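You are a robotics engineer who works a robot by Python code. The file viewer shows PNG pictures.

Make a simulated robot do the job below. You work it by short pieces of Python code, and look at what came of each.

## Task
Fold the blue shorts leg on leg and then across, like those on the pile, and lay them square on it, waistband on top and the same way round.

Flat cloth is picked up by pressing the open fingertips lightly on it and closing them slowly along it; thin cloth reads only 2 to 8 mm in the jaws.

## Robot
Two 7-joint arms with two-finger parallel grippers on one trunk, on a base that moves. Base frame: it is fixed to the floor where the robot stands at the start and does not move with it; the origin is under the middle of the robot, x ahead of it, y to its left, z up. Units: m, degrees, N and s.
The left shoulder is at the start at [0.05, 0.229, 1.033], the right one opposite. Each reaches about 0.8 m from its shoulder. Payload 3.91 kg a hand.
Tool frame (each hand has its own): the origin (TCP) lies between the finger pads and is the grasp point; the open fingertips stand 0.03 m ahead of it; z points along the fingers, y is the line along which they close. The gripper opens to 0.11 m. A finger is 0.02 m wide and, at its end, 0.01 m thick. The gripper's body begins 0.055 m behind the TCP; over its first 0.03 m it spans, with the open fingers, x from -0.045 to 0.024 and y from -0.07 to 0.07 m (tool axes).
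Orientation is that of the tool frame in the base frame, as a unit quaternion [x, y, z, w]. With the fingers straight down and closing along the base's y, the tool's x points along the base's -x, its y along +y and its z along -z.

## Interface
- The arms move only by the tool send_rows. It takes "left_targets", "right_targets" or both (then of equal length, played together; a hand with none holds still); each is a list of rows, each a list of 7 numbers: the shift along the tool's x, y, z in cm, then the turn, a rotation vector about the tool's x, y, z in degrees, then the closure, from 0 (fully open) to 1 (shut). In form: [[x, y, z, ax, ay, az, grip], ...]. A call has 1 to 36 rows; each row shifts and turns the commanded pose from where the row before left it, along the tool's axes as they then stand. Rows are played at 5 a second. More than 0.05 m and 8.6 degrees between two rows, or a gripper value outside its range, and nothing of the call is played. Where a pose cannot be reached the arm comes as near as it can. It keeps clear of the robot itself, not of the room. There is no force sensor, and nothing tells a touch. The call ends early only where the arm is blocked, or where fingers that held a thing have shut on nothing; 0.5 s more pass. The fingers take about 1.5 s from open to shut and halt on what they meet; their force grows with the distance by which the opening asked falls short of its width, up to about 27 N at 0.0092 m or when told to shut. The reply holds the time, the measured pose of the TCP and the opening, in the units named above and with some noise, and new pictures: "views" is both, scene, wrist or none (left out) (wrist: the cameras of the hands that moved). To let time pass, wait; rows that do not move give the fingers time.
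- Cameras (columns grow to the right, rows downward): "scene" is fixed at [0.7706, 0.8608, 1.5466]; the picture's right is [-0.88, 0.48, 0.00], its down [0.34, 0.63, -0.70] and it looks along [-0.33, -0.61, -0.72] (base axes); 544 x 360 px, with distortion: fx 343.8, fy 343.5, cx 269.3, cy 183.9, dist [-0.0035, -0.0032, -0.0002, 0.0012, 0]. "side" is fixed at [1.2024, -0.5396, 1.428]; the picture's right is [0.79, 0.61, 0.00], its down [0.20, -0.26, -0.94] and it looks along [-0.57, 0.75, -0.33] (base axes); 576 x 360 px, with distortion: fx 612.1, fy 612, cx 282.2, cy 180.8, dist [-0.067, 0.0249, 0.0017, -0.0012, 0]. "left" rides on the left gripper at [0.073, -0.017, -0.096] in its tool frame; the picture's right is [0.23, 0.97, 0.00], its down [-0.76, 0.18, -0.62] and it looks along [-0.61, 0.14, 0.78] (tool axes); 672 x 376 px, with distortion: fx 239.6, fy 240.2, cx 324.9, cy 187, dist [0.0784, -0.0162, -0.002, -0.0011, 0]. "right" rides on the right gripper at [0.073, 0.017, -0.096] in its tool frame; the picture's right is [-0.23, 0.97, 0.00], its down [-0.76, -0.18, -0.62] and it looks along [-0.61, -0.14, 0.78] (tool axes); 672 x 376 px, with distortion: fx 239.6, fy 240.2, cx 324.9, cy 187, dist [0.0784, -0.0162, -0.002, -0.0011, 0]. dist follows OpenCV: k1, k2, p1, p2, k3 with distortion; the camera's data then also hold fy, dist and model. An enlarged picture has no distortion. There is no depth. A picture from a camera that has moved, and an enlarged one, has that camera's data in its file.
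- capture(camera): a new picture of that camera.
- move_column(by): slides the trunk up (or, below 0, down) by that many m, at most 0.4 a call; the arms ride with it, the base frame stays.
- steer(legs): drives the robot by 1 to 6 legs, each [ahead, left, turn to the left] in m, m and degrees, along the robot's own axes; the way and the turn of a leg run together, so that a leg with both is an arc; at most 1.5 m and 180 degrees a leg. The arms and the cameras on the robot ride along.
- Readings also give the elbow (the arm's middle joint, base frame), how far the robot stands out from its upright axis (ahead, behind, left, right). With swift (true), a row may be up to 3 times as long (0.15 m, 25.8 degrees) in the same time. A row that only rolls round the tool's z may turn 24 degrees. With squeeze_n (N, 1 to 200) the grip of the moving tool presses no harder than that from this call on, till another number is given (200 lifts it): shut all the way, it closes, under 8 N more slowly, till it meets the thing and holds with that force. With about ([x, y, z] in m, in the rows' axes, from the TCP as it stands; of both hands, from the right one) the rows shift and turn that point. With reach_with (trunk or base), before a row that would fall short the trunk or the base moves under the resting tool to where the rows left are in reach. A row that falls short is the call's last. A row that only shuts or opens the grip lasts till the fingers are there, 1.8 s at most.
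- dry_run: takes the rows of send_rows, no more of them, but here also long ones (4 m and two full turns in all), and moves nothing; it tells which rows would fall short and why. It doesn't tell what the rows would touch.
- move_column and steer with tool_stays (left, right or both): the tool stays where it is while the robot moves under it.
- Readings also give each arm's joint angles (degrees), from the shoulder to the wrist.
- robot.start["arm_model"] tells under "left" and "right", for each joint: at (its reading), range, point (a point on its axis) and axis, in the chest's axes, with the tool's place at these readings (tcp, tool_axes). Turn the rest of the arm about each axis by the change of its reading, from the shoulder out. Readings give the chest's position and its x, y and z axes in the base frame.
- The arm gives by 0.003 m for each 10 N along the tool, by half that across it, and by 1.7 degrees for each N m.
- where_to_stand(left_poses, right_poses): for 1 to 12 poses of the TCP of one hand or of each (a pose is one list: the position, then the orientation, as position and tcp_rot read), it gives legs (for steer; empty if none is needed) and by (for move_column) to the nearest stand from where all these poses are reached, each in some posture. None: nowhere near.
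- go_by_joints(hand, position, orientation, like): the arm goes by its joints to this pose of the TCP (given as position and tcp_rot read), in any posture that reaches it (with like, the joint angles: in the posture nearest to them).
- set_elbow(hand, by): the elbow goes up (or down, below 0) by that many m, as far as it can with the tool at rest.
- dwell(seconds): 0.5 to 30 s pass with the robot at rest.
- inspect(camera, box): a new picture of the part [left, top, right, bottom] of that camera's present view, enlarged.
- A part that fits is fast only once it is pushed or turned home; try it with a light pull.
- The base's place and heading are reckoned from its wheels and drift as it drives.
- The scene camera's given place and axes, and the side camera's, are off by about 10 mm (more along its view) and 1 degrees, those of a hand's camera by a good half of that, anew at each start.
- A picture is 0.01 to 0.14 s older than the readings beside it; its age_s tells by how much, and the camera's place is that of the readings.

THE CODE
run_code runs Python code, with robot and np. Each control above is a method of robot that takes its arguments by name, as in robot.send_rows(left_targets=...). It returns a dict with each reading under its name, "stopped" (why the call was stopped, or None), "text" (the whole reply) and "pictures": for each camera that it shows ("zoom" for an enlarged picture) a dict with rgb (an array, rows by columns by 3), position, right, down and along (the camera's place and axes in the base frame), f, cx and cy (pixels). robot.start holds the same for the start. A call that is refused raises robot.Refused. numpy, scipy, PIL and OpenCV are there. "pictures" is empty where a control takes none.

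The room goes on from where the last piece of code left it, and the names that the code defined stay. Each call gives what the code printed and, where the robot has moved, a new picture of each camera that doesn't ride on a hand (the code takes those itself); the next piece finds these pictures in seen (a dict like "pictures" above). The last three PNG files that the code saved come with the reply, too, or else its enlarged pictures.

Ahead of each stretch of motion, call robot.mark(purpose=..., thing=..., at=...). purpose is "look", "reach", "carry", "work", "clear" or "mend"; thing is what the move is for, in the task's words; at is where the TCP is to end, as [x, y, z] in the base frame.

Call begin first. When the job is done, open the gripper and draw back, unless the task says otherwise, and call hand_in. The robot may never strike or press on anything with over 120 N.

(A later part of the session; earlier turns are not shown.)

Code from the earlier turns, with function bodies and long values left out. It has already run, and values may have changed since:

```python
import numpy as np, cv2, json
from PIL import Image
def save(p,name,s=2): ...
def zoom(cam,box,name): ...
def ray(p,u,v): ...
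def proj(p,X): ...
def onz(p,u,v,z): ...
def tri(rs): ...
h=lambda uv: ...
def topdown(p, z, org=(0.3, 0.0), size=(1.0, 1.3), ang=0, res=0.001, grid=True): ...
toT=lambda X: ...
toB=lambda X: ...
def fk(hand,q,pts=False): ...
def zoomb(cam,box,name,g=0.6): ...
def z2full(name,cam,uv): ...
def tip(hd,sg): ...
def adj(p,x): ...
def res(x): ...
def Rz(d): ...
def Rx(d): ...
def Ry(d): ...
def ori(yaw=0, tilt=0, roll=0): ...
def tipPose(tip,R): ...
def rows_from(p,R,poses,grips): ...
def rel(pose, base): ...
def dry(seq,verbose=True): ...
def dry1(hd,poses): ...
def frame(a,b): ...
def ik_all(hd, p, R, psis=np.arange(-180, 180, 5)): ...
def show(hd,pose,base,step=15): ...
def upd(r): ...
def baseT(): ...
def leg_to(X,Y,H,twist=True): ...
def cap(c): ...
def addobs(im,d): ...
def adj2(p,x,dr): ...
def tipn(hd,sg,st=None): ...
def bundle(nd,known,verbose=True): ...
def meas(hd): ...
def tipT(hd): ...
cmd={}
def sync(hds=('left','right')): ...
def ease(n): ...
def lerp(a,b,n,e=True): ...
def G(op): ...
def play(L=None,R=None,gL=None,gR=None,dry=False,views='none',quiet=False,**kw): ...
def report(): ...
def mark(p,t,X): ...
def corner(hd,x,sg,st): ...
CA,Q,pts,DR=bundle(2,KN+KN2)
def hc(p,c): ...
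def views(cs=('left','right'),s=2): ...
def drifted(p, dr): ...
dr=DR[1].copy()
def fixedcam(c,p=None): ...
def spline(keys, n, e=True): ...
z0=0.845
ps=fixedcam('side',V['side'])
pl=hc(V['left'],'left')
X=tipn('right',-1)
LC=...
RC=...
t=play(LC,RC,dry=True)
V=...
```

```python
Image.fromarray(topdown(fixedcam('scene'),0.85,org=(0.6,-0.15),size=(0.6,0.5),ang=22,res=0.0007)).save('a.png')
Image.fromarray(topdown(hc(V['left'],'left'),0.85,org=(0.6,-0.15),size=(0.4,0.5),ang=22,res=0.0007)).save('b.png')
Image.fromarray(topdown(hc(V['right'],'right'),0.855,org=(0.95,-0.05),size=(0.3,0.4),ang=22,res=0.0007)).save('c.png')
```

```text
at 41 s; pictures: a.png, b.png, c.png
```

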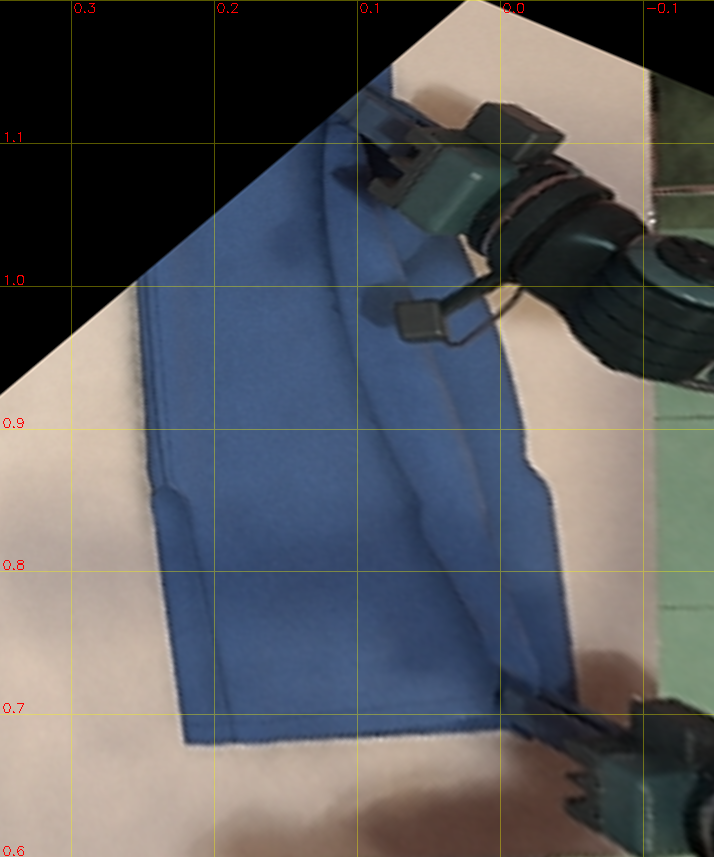

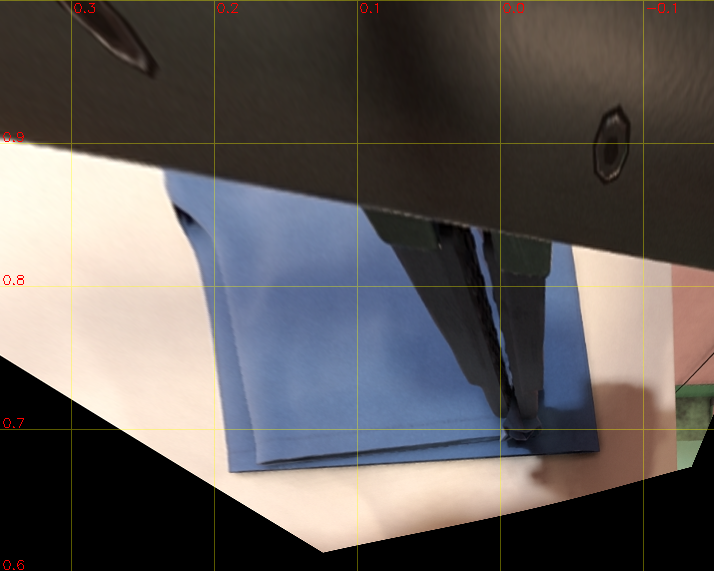

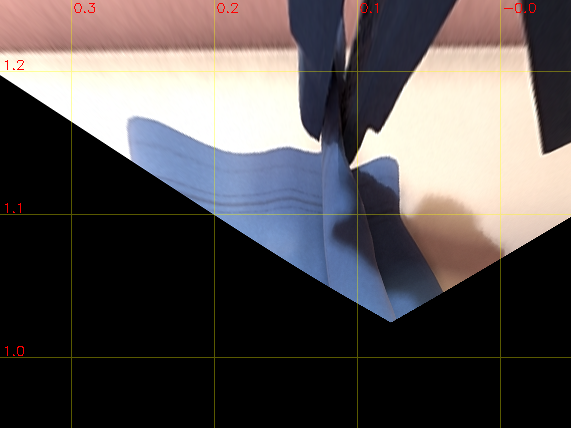

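```python
mark('mend','blue shorts, lay leg on leg edge to edge',[0.708,0.01,0.89])
LU=spline([cmd['left'],tipPose([0.711,0.04,z0+0.125],ori(0,0,3)),tipPose([0.712,0.125,z0+0.21],ori()),tipPose([0.712,0.228,z0+0.243],ori())],13)
RU=spline([cmd['right'],tipPose([1.128,0.14,z0+0.062],ori(0,38,18)),tipPose([1.122,0.175,z0+0.095],ori(0,38,12)),tipPose([1.118,0.215,z0+0.115],ori(0,38,8))],13)
t=play(LU,RU,dry=True);print(t)
if t.startswith('every'):
    r=play(LU,RU)
    V=views(('left','side'));zoomb('scene',[30,140,320,360],'z3')
```

```text
every row is in reach
t 43.9 base [ 0.4078  0.004  27.6   ] chest z 1.1315
left tip [0.712  0.2274 1.0879] err mm [ 0.  -0.6 -0.1] ang 0.1 open 0.0048 q [113.2, 25.3, -83.7, 104.0, 114.7, -100.0, 54.4] elbow [0.526 0.456 1.247]
right tip [1.117  0.2146 0.9603] err mm [-0.9 -0.5  0.3] ang 0.3 open 0.0086 q [102.4, 11.4, -117.1, 55.5, -102.4, 59.2, -97.2] elbow [ 0.846 -0.072  1.189]
at 45 s; pictures: scene, side, left.png, side.png, z3.png
```

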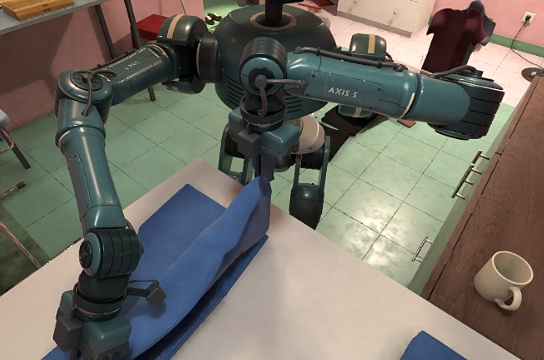

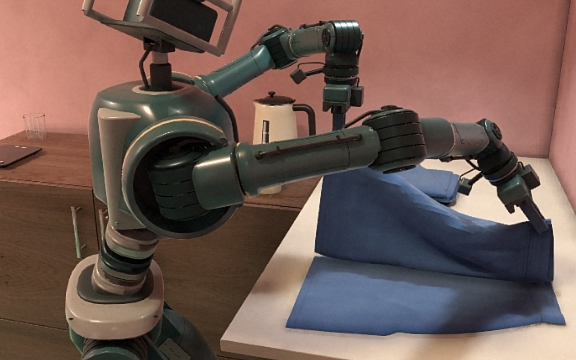

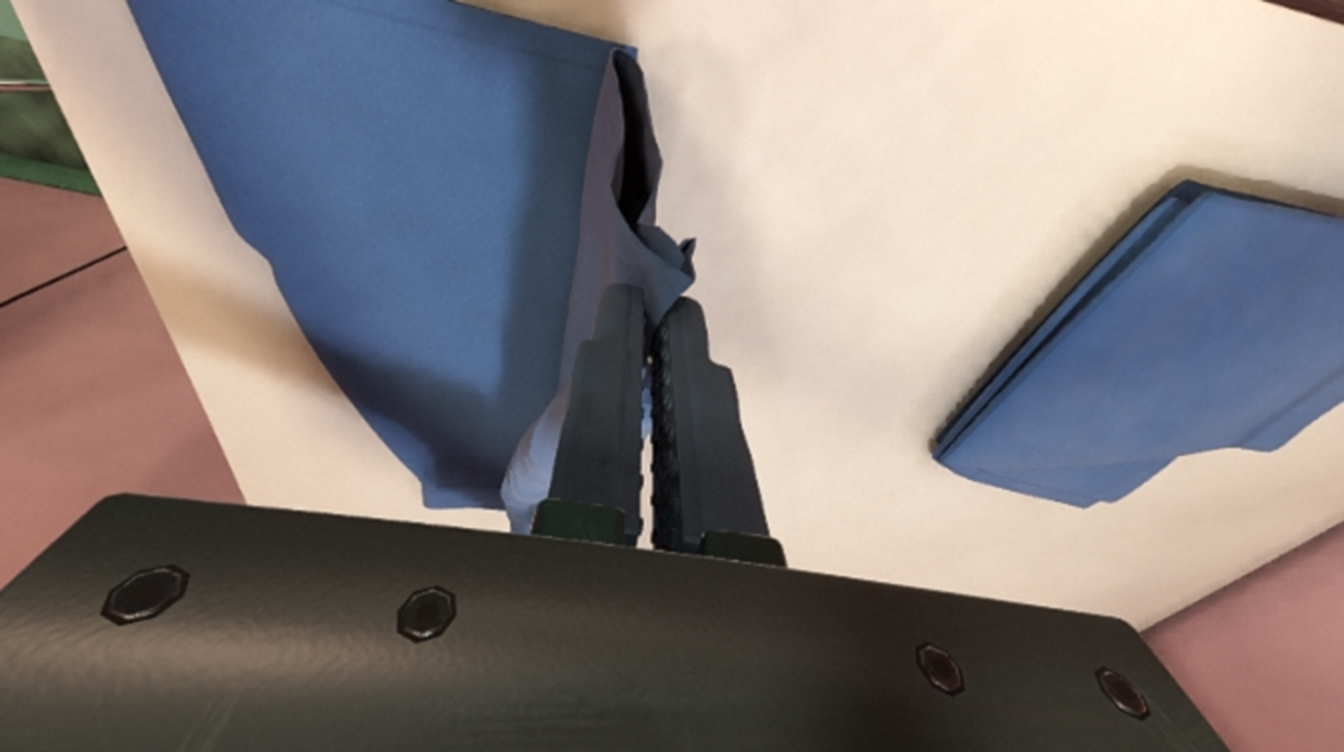

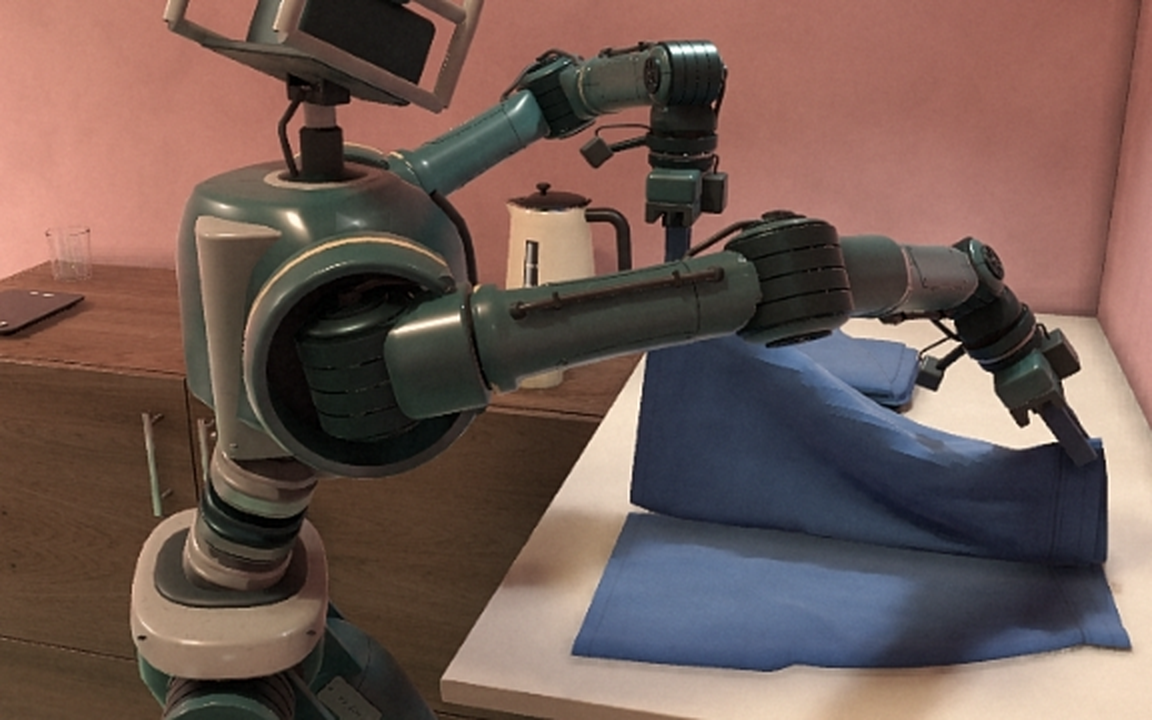

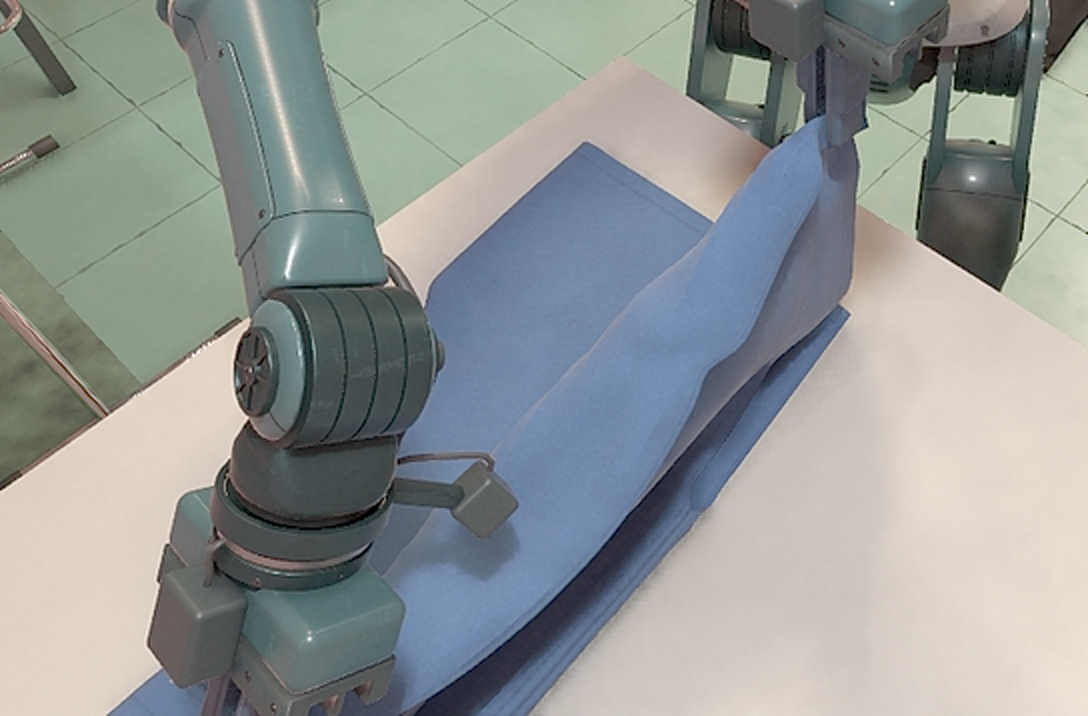

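```python
kl=[([0.712,0.278,z0+0.26],0),([0.712,0.238,z0+0.228],0),([0.711,0.15,z0+0.2],0),([0.71,0.075,z0+0.15],2),([0.709,0.026,z0+0.08],5),([0.708,0.011,z0+0.018],8)]
kr=[([1.117,0.265,z0+0.135],14),([1.12,0.228,z0+0.112],14),([1.123,0.187,z0+0.085],16),([1.127,0.159,z0+0.06],20),([1.13,0.144,z0+0.04],23),([1.131,0.138,z0+0.028],25)]
LC=spline([cmd['left']]+[tipPose(t,ori(0,0,a)) for t,a in kl],26)
RC=spline([cmd['right']]+[tipPose(t,ori(0,38,a)) for t,a in kr],26)
t=play(LC,RC,dry=True);print(t)
if t.startswith('every'):
    r=play(LC,RC)
    V=views(('left','side'));zoomb('scene',[30,170,290,360],'z3')
```

```text
every row is in reach
t 50.3 base [ 0.4078  0.004  27.6   ] chest z 1.133
left tip [0.7081 0.0102 0.8635] err mm [-0.  -0.7  0.5] ang 0.4 open 0.0048 q [99.2, -18.5, -105.1, 94.5, 96.4, -79.2, 83.4] elbow [0.652 0.261 1.174]
right tip [1.1309 0.1371 0.8731] err mm [-0.1 -1.   0.1] ang 0.3 open 0.0084 q [96.5, 31.8, -121.5, 75.2, -122.9, 36.3, -73.2] elbow [ 0.868 -0.179  1.154]
at 50 s; pictures: scene, side, left.png, side.png, z3.png
```

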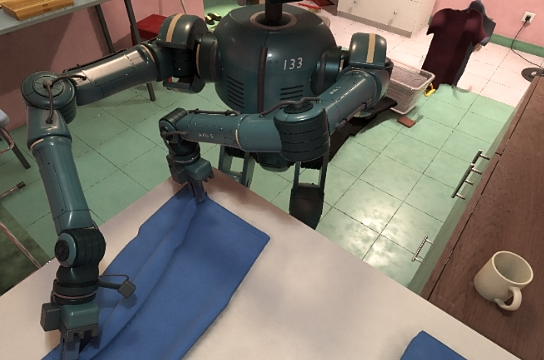

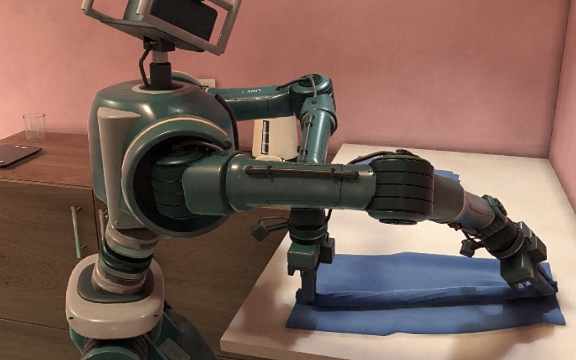

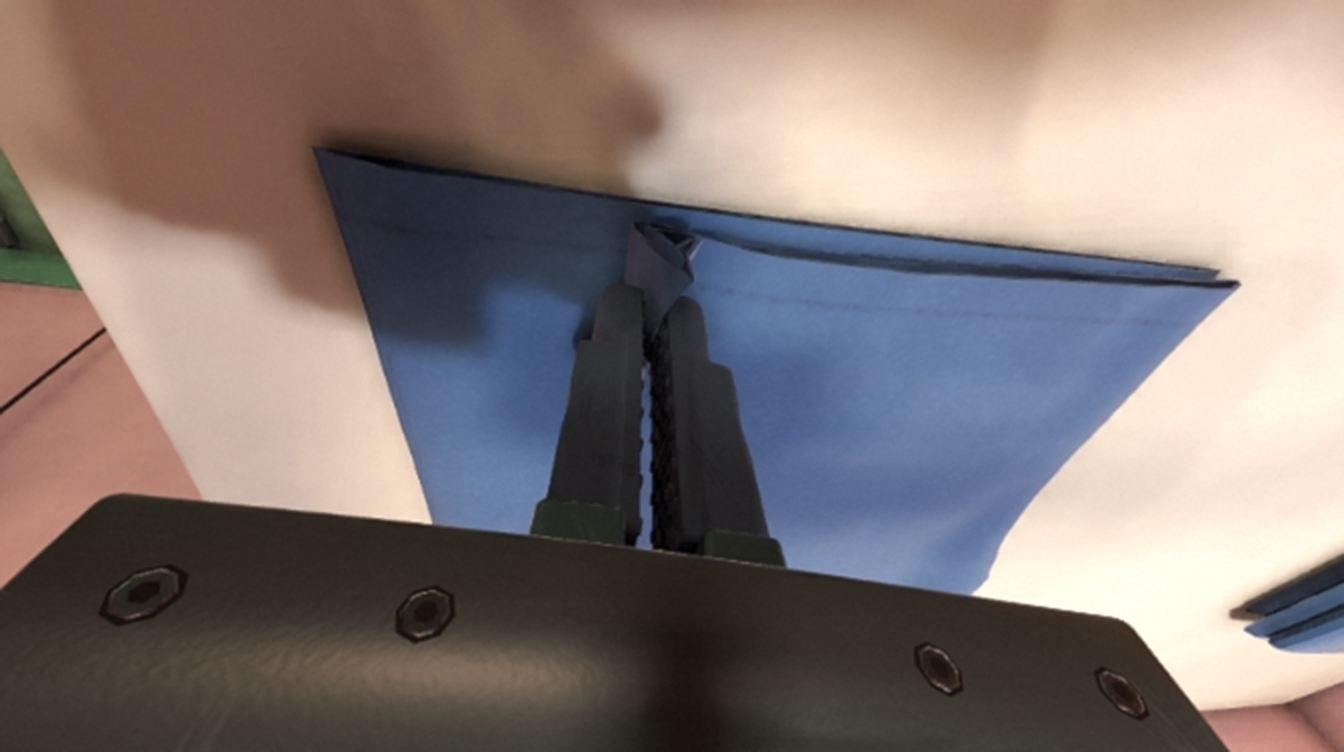

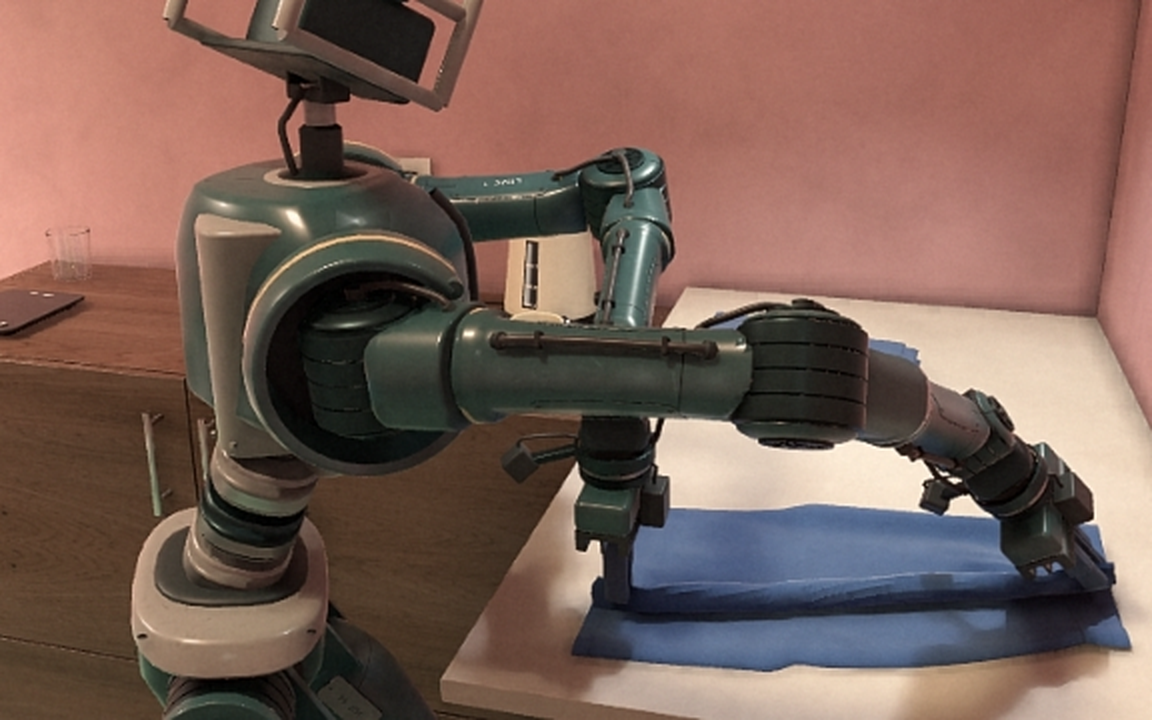

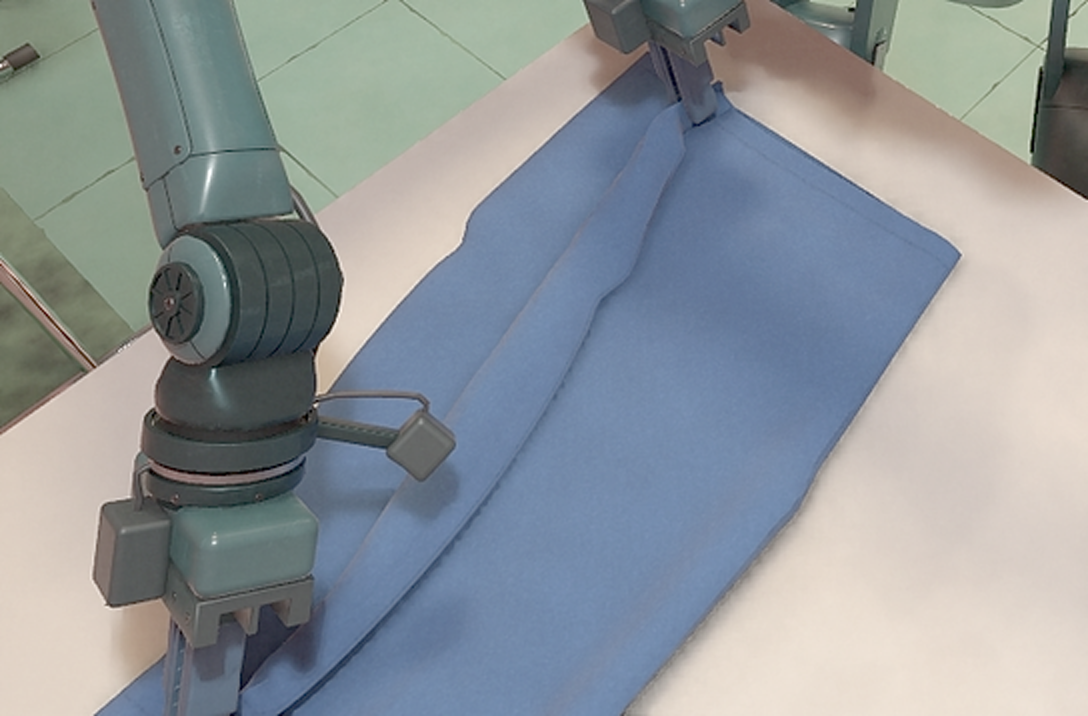

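```python
mark('clear','blue shorts, let the seam roll flat',[0.708,-0.02,0.89])
n=7
Lr=lerp(cmd['left'],tipPose([0.708,-0.02,z0+0.018],ori(0,0,0)),n,False)
Rr=lerp(cmd['right'],tipPose([1.131,0.108,z0+0.03],ori(0,38,15)),n,False)
g=[G(o) for o in np.linspace(0.016,0.055,n)]
t=play(Lr,Rr,g,g,dry=True);print(t)
if t.startswith('every'):
    r=play(Lr,Rr,g,g)
    V=views(('left','right'));zoomb('scene',[30,170,290,360],'z3')
```

```text
every row is in reach
t 52.2 base [ 0.4078  0.004  27.6   ] chest z 1.1316
left tip [ 0.7083 -0.0206  0.8635] err mm [ 0.2 -0.8  0.5] ang 0.4 open 0.0548 q [97.5, -18.3, -103.4, 94.1, 96.0, -74.2, 83.3] elbow [0.653 0.263 1.165]
right tip [1.131  0.1072 0.8751] err mm [ 0.  -0.9  0.2] ang 0.3 open 0.0548 q [99.8, 31.5, -124.3, 76.0, -117.0, 43.3, -82.0] elbow [ 0.866 -0.179  1.167]
at 52 s; pictures: scene, side, left.png, right.png, z3.png
```

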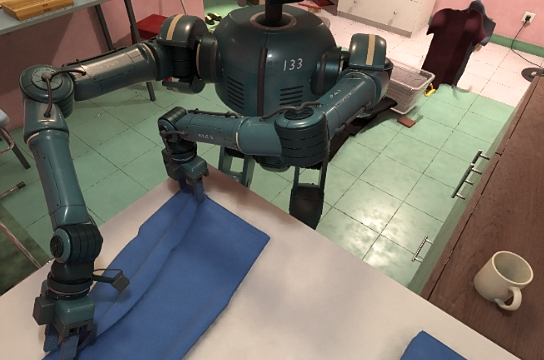

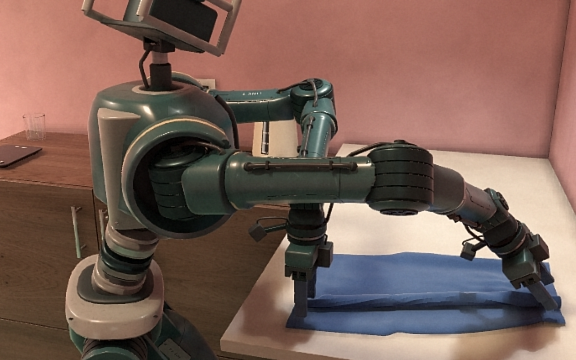

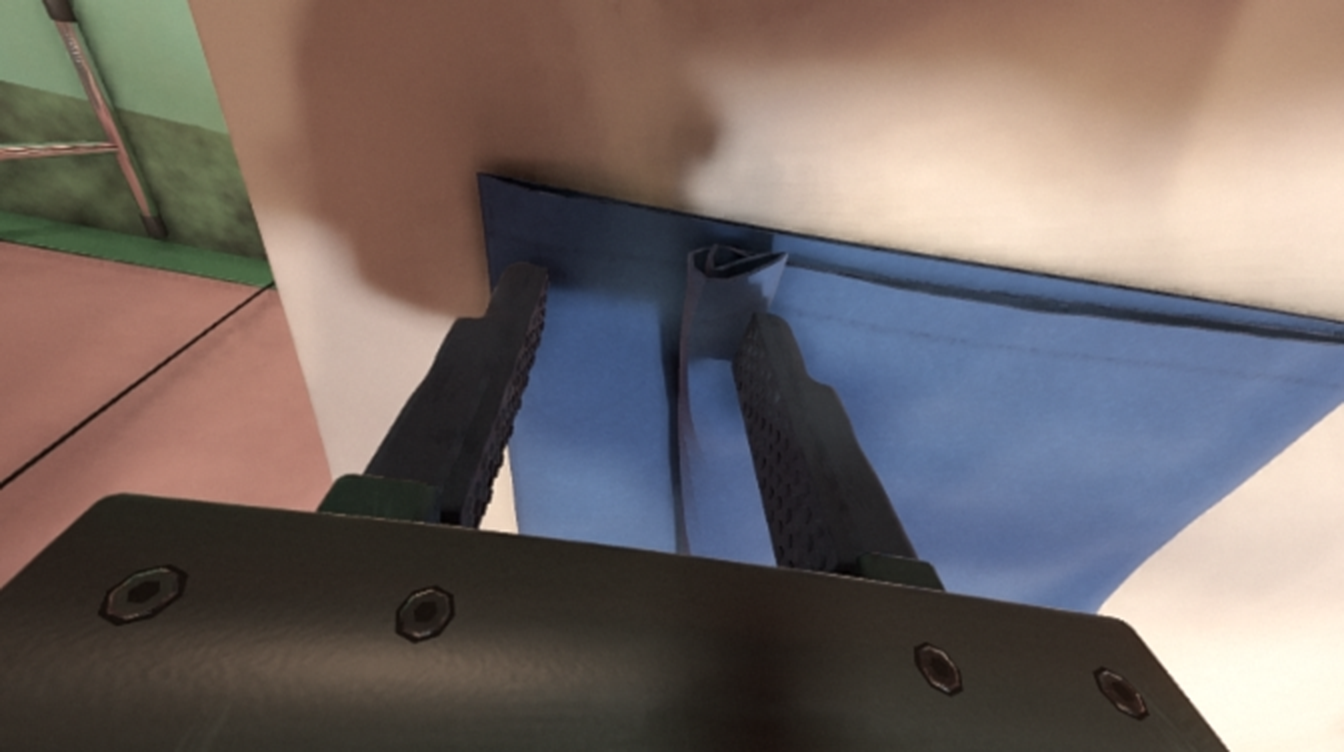

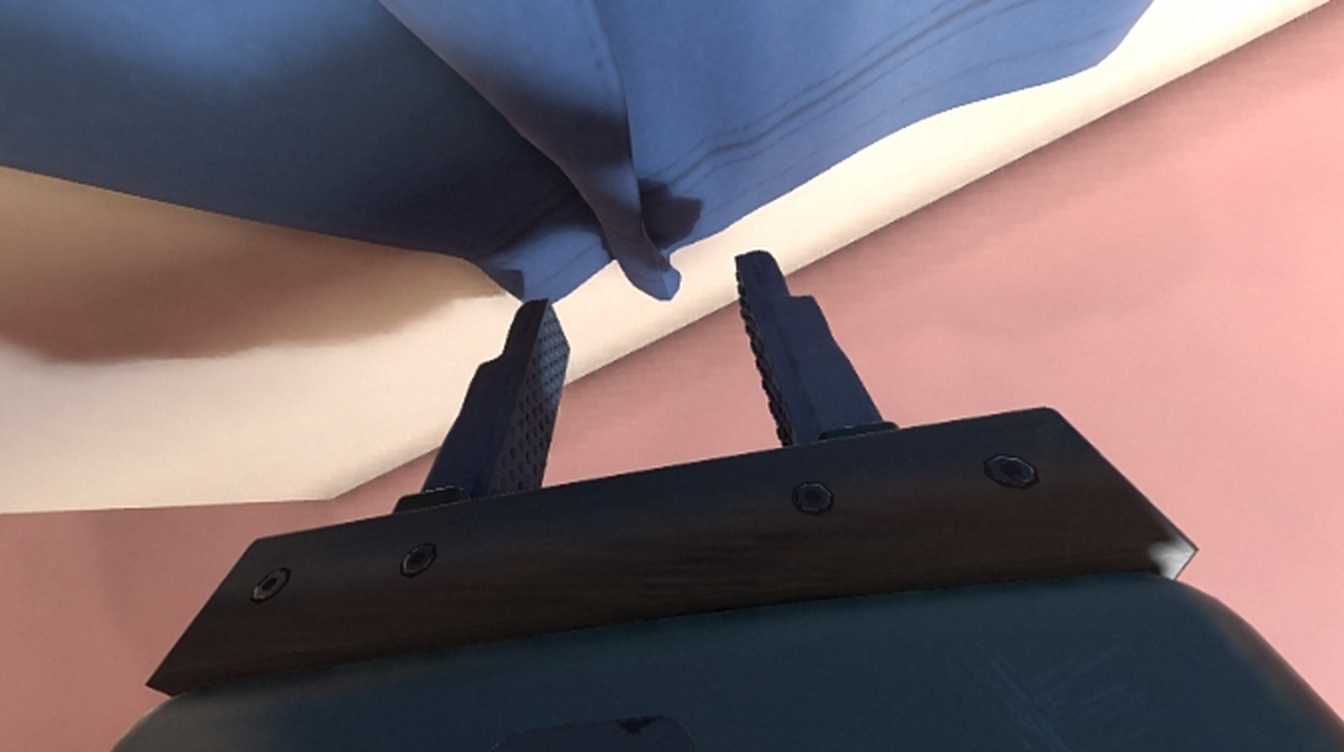

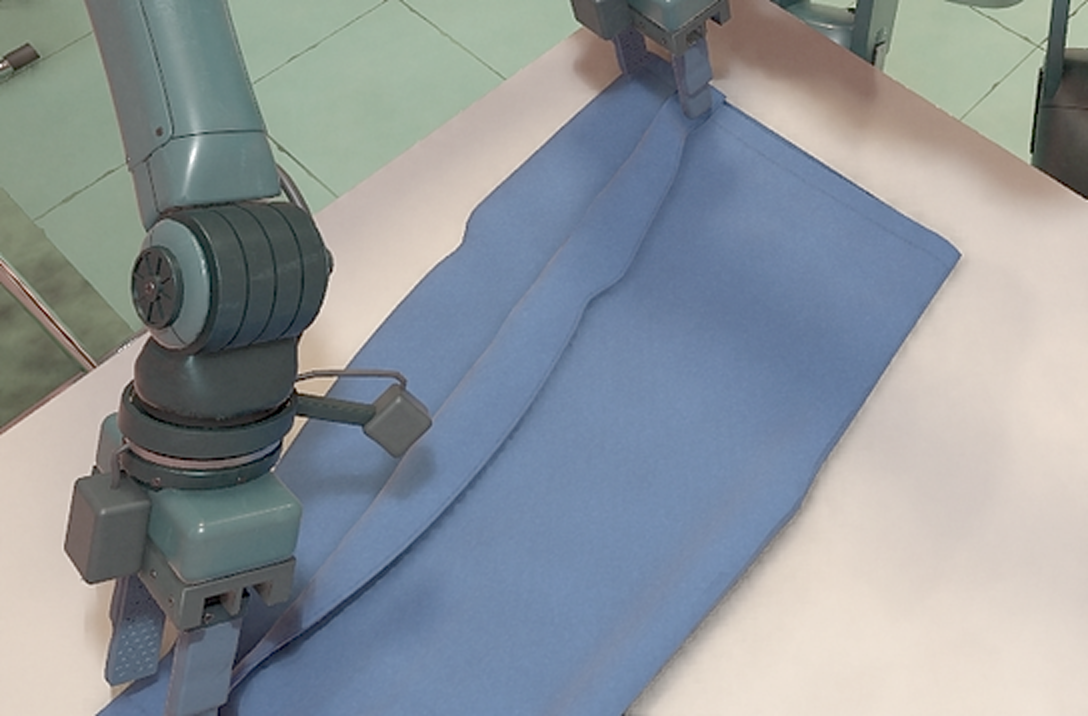

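```python
mark('work','blue shorts, smooth the curled seam flat',[0.708,-0.07,0.89])
def fingerPose(pt,R,op,sg=1,x=0.0):
    # pose such that the tip of the pad of finger sg is at pt
    return tipPose(np.array(pt)-R@[x,sg*op/2,0],R)
Ls=spline([cmd['left'],fingerPose([0.708,-0.002,0.857],ori(0,0,-3),0.055),fingerPose([0.708,-0.027,0.856],ori(0,0,-7),0.055),fingerPose([0.708,-0.052,0.856],ori(0,0,-11),0.055)],10)
Rs=spline([cmd['right'],fingerPose([1.123,0.128,0.864],ori(0,38,3),0.055,x=.01),fingerPose([1.123,0.105,0.863],ori(0,38,-3),0.055,x=.01),fingerPose([1.123,0.08,0.865],ori(0,38,-6),0.055,x=.01)],10)
t=play(Ls,Rs,dry=True);print(t)
if t.startswith('every'):
    r=play(Ls,Rs)
    V=views(('left','right'));zoomb('scene',[30,170,290,360],'z3')
```

```text
every row is in reach
t 54.5 base [ 0.4078  0.004  27.6   ] chest z 1.1332
left tip [ 0.7081 -0.0799  0.8612] err mm [ 0. -1.  0.] ang 0.3 open 0.0548 q [92.3, -20.6, -101.5, 91.1, 93.2, -66.9, 83.3] elbow [0.656 0.251 1.141]
right tip [1.1315 0.053  0.8737] err mm [ 0.6 -0.5 -0.3] ang 0.4 open 0.0548 q [99.1, 30.6, -122.9, 74.9, -116.8, 60.5, -95.9] elbow [ 0.867 -0.175  1.166]
at 55 s; pictures: scene, side, left.png, right.png, z3.png
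```

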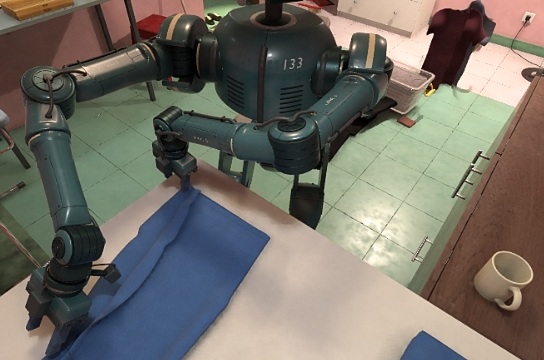

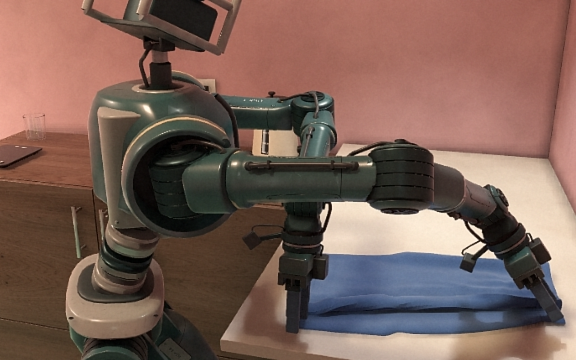

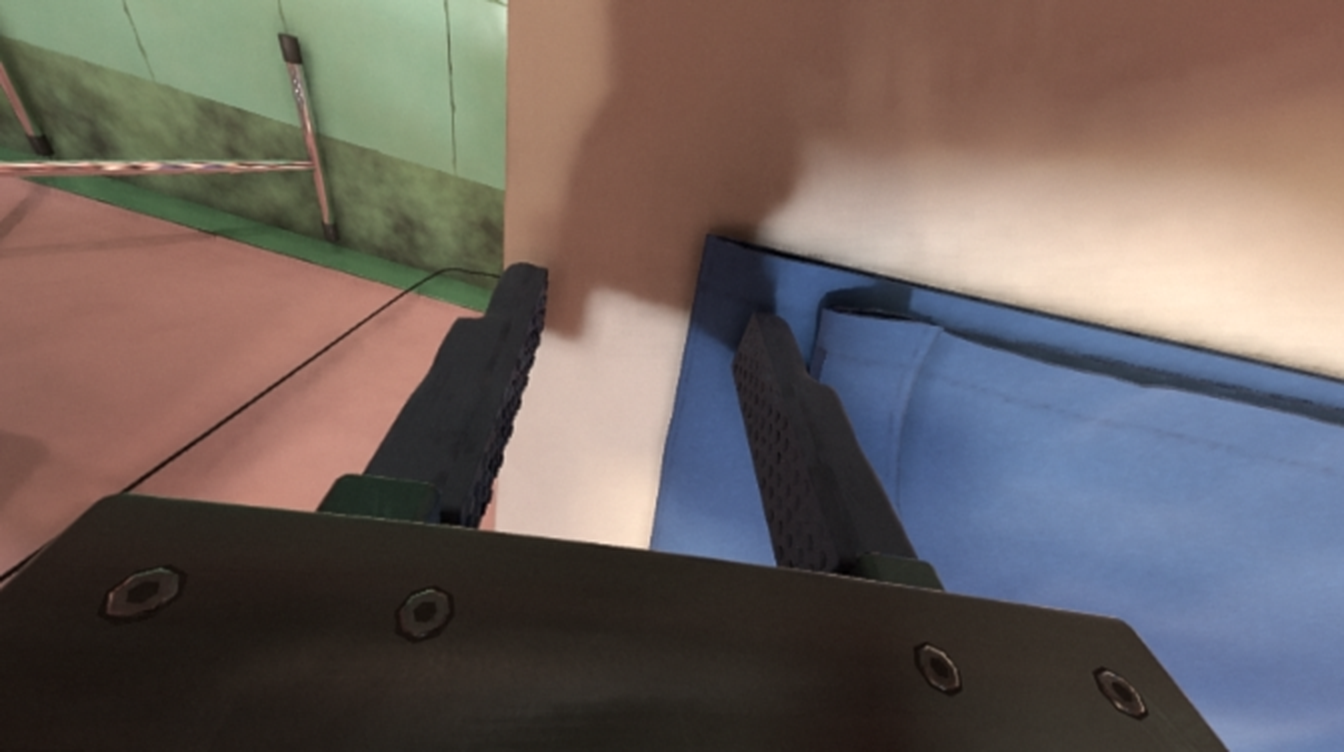

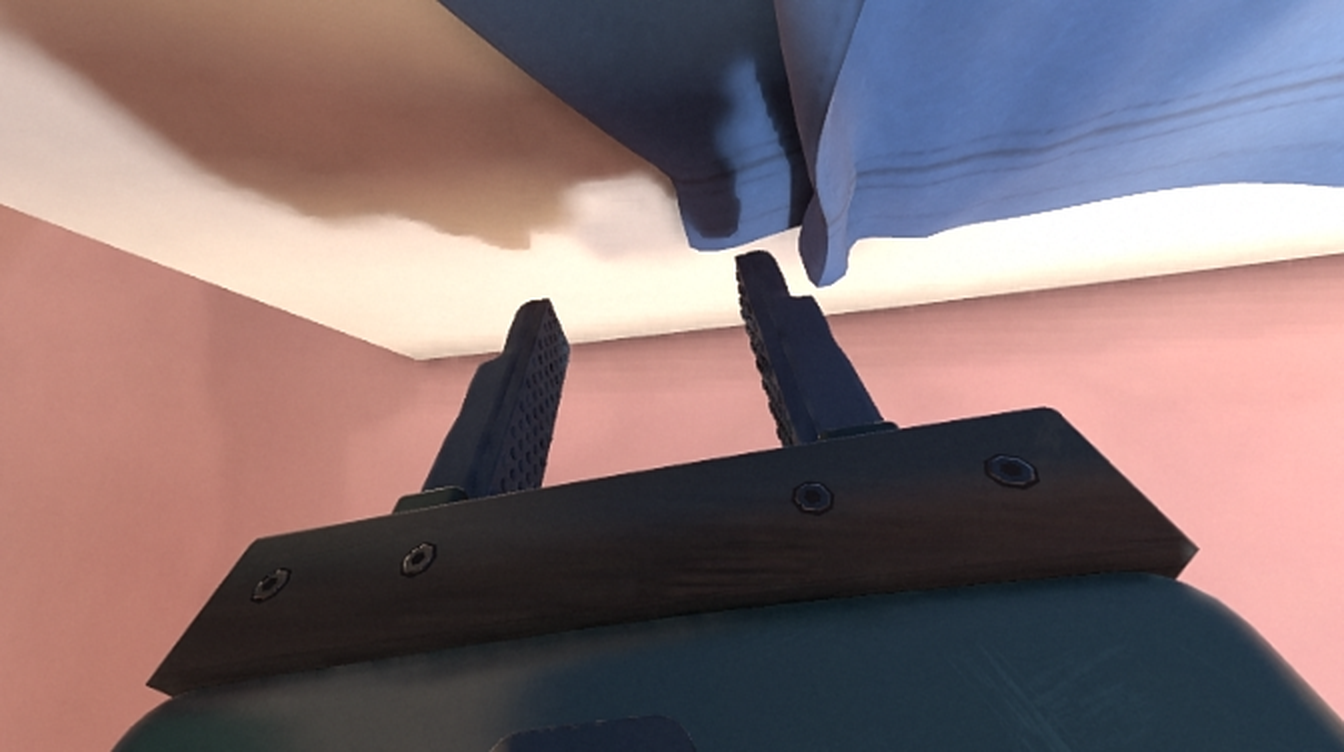

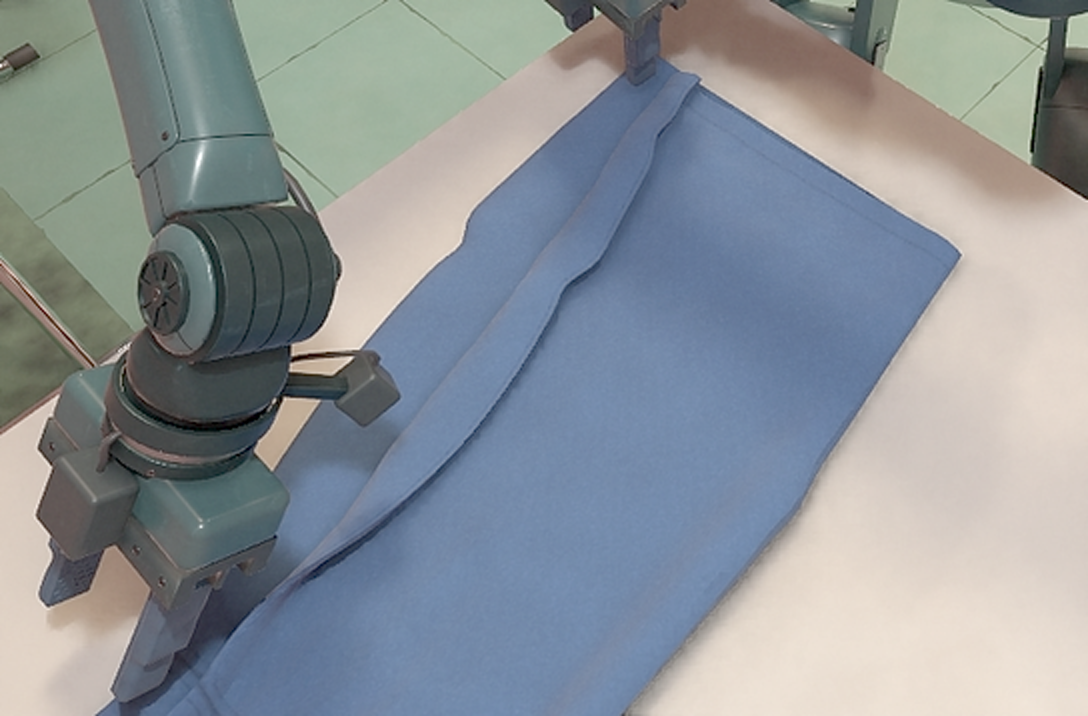

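```python
zoomb('side',[275,255,435,355],'z1');zoomb('side',[416,245,576,345],'z2')
Image.fromarray(topdown(fixedcam('scene'),0.858,org=(0.6,-0.15),size=(0.6,0.5),ang=22,res=0.0007)).save('a.png')
```

```text
at 55 s; pictures: z1.png, z2.png, a.png
```

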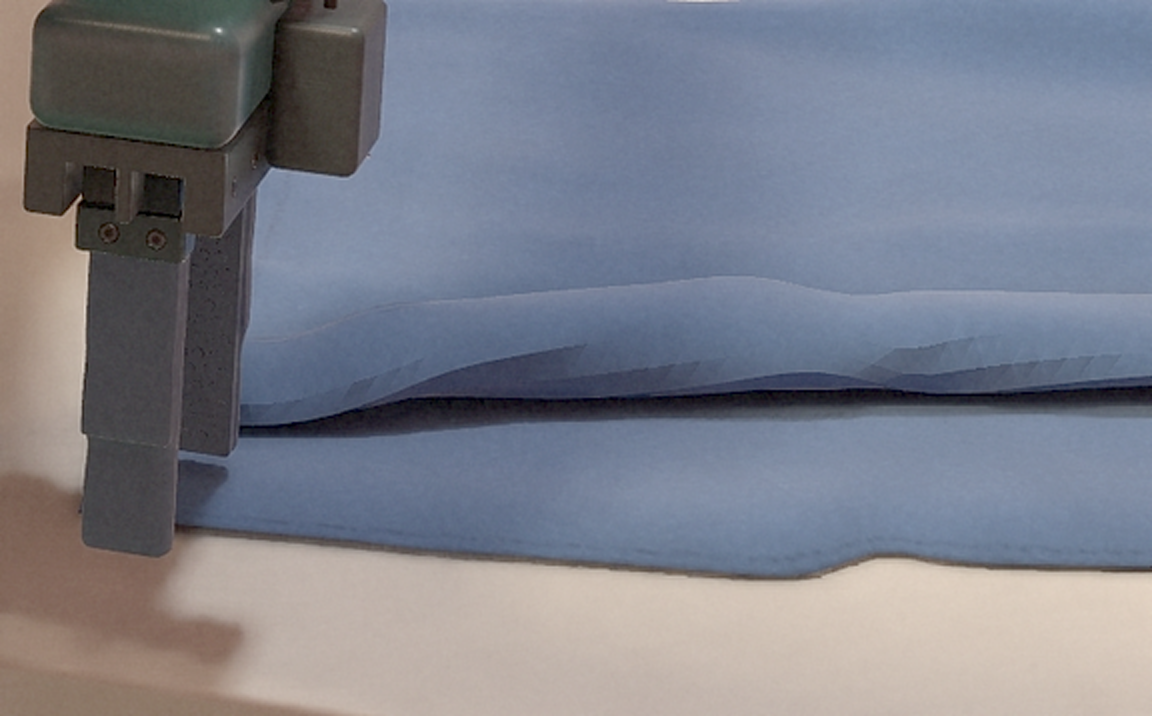

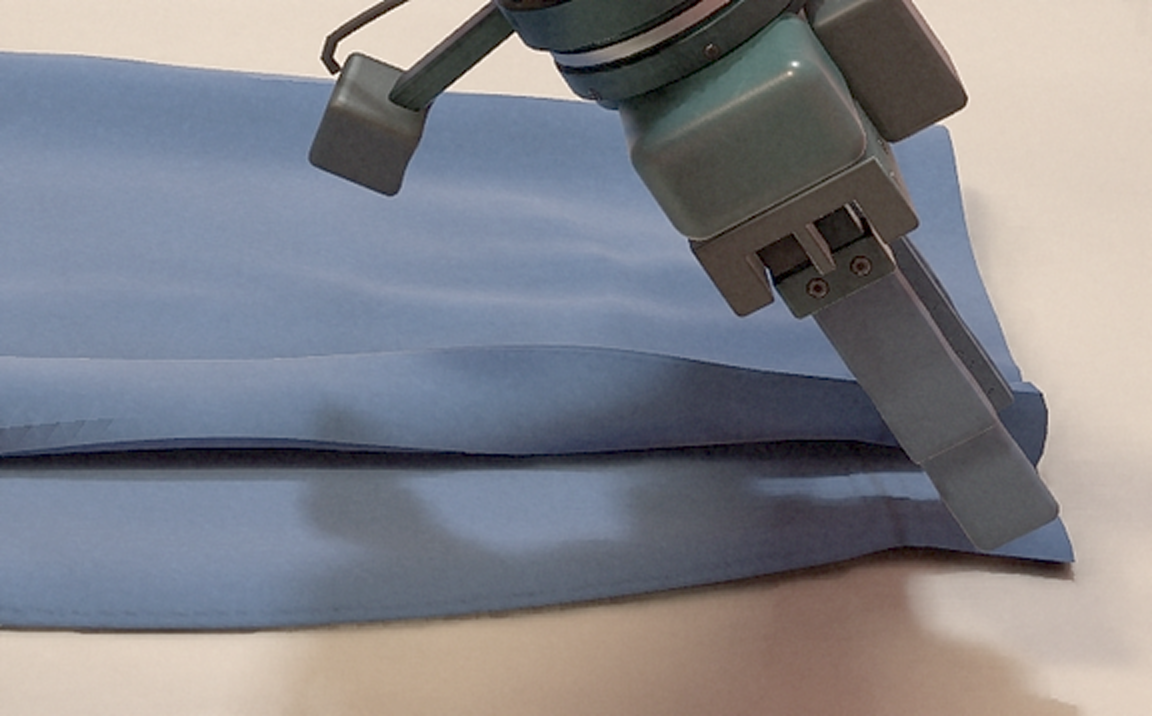

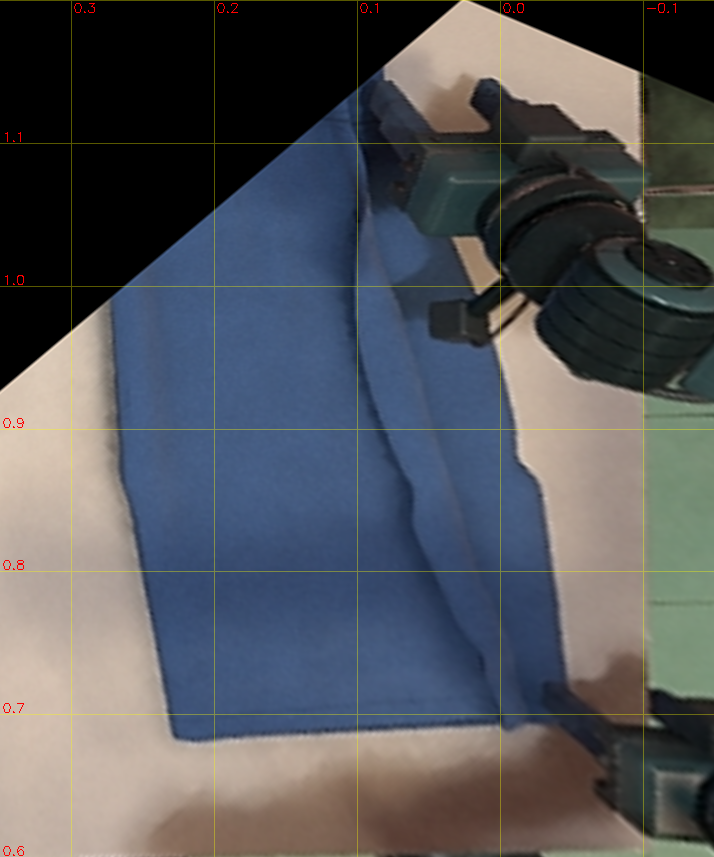

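```python
def best(hd,pose,base,psis=(90,105,120)):
    p,R=rel(pose,base);sol=ik_all(hd,p-[0,0,1.033],R,np.array(psis))
    sol=[s for s in sol if (s[1][5]<0)==(hd=='left') and s[1][1]<90]
    d=np.linalg.norm(p-0.19*R[:,2]-[0.05,0.229 if hd=='left' else -0.229,1.033])
    return 'd=%.3f '%d+' | '.join('%d:%s'%(s[0],np.round(s[1]).astype(int).tolist()) for s in sol)
b=baseT();bb=(b[0],b[1],b[2],0.10)
for yaw in(-90,90):
    print('yaw',yaw)
    for nm,hd,t in[('rake0','left',[0.80,0.09,0.856]),('rake1','left',[0.80,-0.06,0.856]),('pinch','left',[0.88,0.225,0.85]),('rake0','right',[1.015,0.125,0.856]),('rake1','right',[1.015,0.0,0.856]),('pinch','right',[0.88,0.01,0.85])]:
        print(nm,hd,best(hd,tipPose(t,ori(yaw+(15 if nm!='pinch' else 0))),bb))
    for hdg in(50,60):
      b4=(0.39,0.21,hdg,0.15)
      for nm,hd,t,rl in[('lay0','left',[0.69,0.85,1.15],65),('lay1','left',[0.69,0.59,0.9],50),('lay0','right',[0.915,0.85,1.15],65),('lay1','right',[0.915,0.59,0.9],50)]:
        print(hdg,nm,hd,best(hd,tipPose(t,Rx(rl)@ori(yaw+90)),b4,(45,75,105)))
```

```text
yaw -90
rake0 left d=0.479 90:[85, -3, -95, 84, 85, -85, -15] | 105:[95, -5, -105, 84, 96, -75, -15] | 120:[104, -8, -116, 84, 108, -65, -17]
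rake1 left d=0.542 
pinch left d=0.538 90:[84, 4, -93, 64, 86, -84, -57] | 105:[92, 2, -106, 64, 99, -76, -57] | 120:[99, -1, -119, 64, 112, -68, -59]
rake0 right d=0.550 90:[84, 23, -91, 59, -93, 85, -41] | 105:[92, 22, -107, 59, -80, 77, -42] | 120:[99, 19, -122, 59, -66, 70, -44]
rake1 right d=0.493 90:[83, 46, -89, 80, -94, 85, -43] | 105:[96, 44, -110, 80, -83, 75, -43] | 120:[107, 40, -129, 80, -71, 66, -46]
pinch right d=0.377 90:[81, 52, -91, 111, -98, 85, -3] | 105:[100, 49, -114, 111, -90, 72, -2] | 120:[114, 43, -133, 111, -81, 60, -3]
50 lay0 left d=0.515 45:[72, 5, -46, 73, -13, -103, -29] | 75:[87, 14, -73, 73, 15, -102, -10] | 105:[105, 15, -102, 73, 41, -94, 6]
50 lay1 left d=0.466 105:[87, -5, -113, 88, 53, -104, 47]
50 lay0 right d=0.637 
50 lay1 right d=0.473 45:[38, 31, -32, 86, -123, 56, -107] | 75:[57, 45, -67, 86, -109, 38, -94] | 105:[85, 45, -109, 86, -97, 17, -84]
60 lay0 left d=0.555 45:[76, -9, -48, 57, -13, -94, -27] | 75:[89, -2, -74, 57, 15, -94, -12] | 105:[103, -1, -100, 57, 41, -87, 0]
60 lay1 left d=0.497 45:[48, -14, -75, 79, -8, -114, 4] | 75:[67, -12, -94, 79, 24, -112, 24] | 105:[86, -16, -113, 79, 51, -100, 40]
60 lay0 right d=0.597 45:[84, 12, -44, 32, -109, 46, -115] | 75:[92, 16, -74, 32, -81, 37, -114] | 105:[100, 16, -106, 32, -47, 30, -121]
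60 lay1 right d=0.437 45:[23, 39, -16, 96, -124, 58, -104] | 75:[41, 58, -51, 96, -114, 38, -90] | 105:[85, 62, -109, 96, -111, 17, -72]
yaw 90
rake0 left d=0.479 90:[85, -3, -95, 84, 85, -85, 165] | 105:[95, -5, -105, 84, 96, -75, 165] | 120:[104, -8, -116, 84, 108, -65, 163]
rake1 left d=0.542 
pinch left d=0.538 90:[84, 4, -93, 64, 86, -84, 123] | 105:[92, 2, -106, 64, 99, -76, 123] | 120:[99, -1, -119, 64, 112, -68, 121]
rake0 right d=0.550 90:[84, 23, -91, 59, -93, 85, 139] | 105:[92, 22, -107, 59, -80, 77, 138] | 120:[99, 19, -122, 59, -66, 70, 136]
rake1 right d=0.493 90:[83, 46, -89, 80, -94, 85, 137] | 105:[96, 44, -110, 80, -83, 75, 137] | 120:[107, 40, -129, 80, -71, 66, 134]
pinch right d=0.377 
50 lay0 left d=0.515 45:[72, 5, -46, 73, -13, -103, 151] | 75:[87, 14, -73, 73, 15, -102, 170]
50 lay1 left d=0.466 105:[87, -5, -113, 88, 53, -104, -133]
50 lay0 right d=0.637 
50 lay1 right d=0.473 45:[38, 31, -32, 86, -123, 56, 73] | 75:[57, 45, -67, 86, -109, 38, 86] | 105:[85, 45, -109, 86, -97, 17, 96]
60 lay0 left d=0.555 45:[76, -9, -48, 57, -13, -94, 153] | 75:[89, -2, -74, 57, 15, -94, 168]
60 lay1 left d=0.497 75:[67, -12, -94, 79, 24, -112, -156] | 105:[86, -16, -113, 79, 51, -100, -140]
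60 lay0 right d=0.597 45:[84, 12, -44, 32, -109, 46, 65] | 75:[92, 16, -74, 32, -81, 37, 66] | 105:[100, 16, -106, 32, -47, 30, 59]
60 lay1 right d=0.437 45:[23, 39, -16, 96, -124, 58, 76] | 75:[41, 58, -51, 96, -114, 38, 90] | 105:[85, 62, -109, 96, -111, 17, 108]
at 55 s; pictures: none, as the robot has not moved
```

```python
mark('mend','blue shorts, rake the folded-back seam flat',[0.80,-0.04,0.89])
def low(pt,R):  # lowest edge of the fingertips at pt
    s=1 if R[2,0]<0 else -1
    return tipPose(np.array(pt)-R[:,0]*0.008*s*min(1,abs(R[2,0])*10),R)
La=spline([cmd['left'],tipPose([0.725,-0.05,0.905],ori(-18,0,-8)),tipPose([0.775,0.04,0.915],ori(-55,3)),tipPose([0.80,0.072,0.885],ori(-73,5)),low([0.80,0.072,0.8565],ori(-75,5))],16)
Ra=spline([cmd['right'],tipPose([1.11,0.06,0.92],ori(-18,28,-4)),tipPose([1.045,0.11,0.925],ori(-60,8)),tipPose([1.015,0.128,0.89],ori(-84,0)),low([1.015,0.128,0.857],ori(-86,0))],16)
Lb=lerp(La[-1],low([0.80,-0.048,0.8555],ori(-78,22)),13)
Rb=lerp(Ra[-1],low([1.015,0.02,0.856],ori(-68,0)),13)
g=[G(o) for o in np.linspace(0.058,0.10,10)]+[G(0.10)]*19
t=play(La+Lb,Ra+Rb,g,g,dry=True);print(t)
if t.startswith('every'):
    r=play(La,Ra,g[:16],g[:16])
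    V=views(('left','right'));zoomb('scene',[30,170,290,360],'z3')
```

```text
every row is in reach
Traceback (most recent call last):
  File "code38", line 13, in <module>
    r=play(La,Ra,g[:16],g[:16])
  File "code18", line 24, in play
    r=upd(robot.send_rows(views=views,**a,**kw))
          ~~~~~~~~~~~~~~~^^^^^^^^^^^^^^^^^^^^^^
Refused: row 6 steps farther than a row can; nothing moved
at 55 s; pictures: scene, side
```

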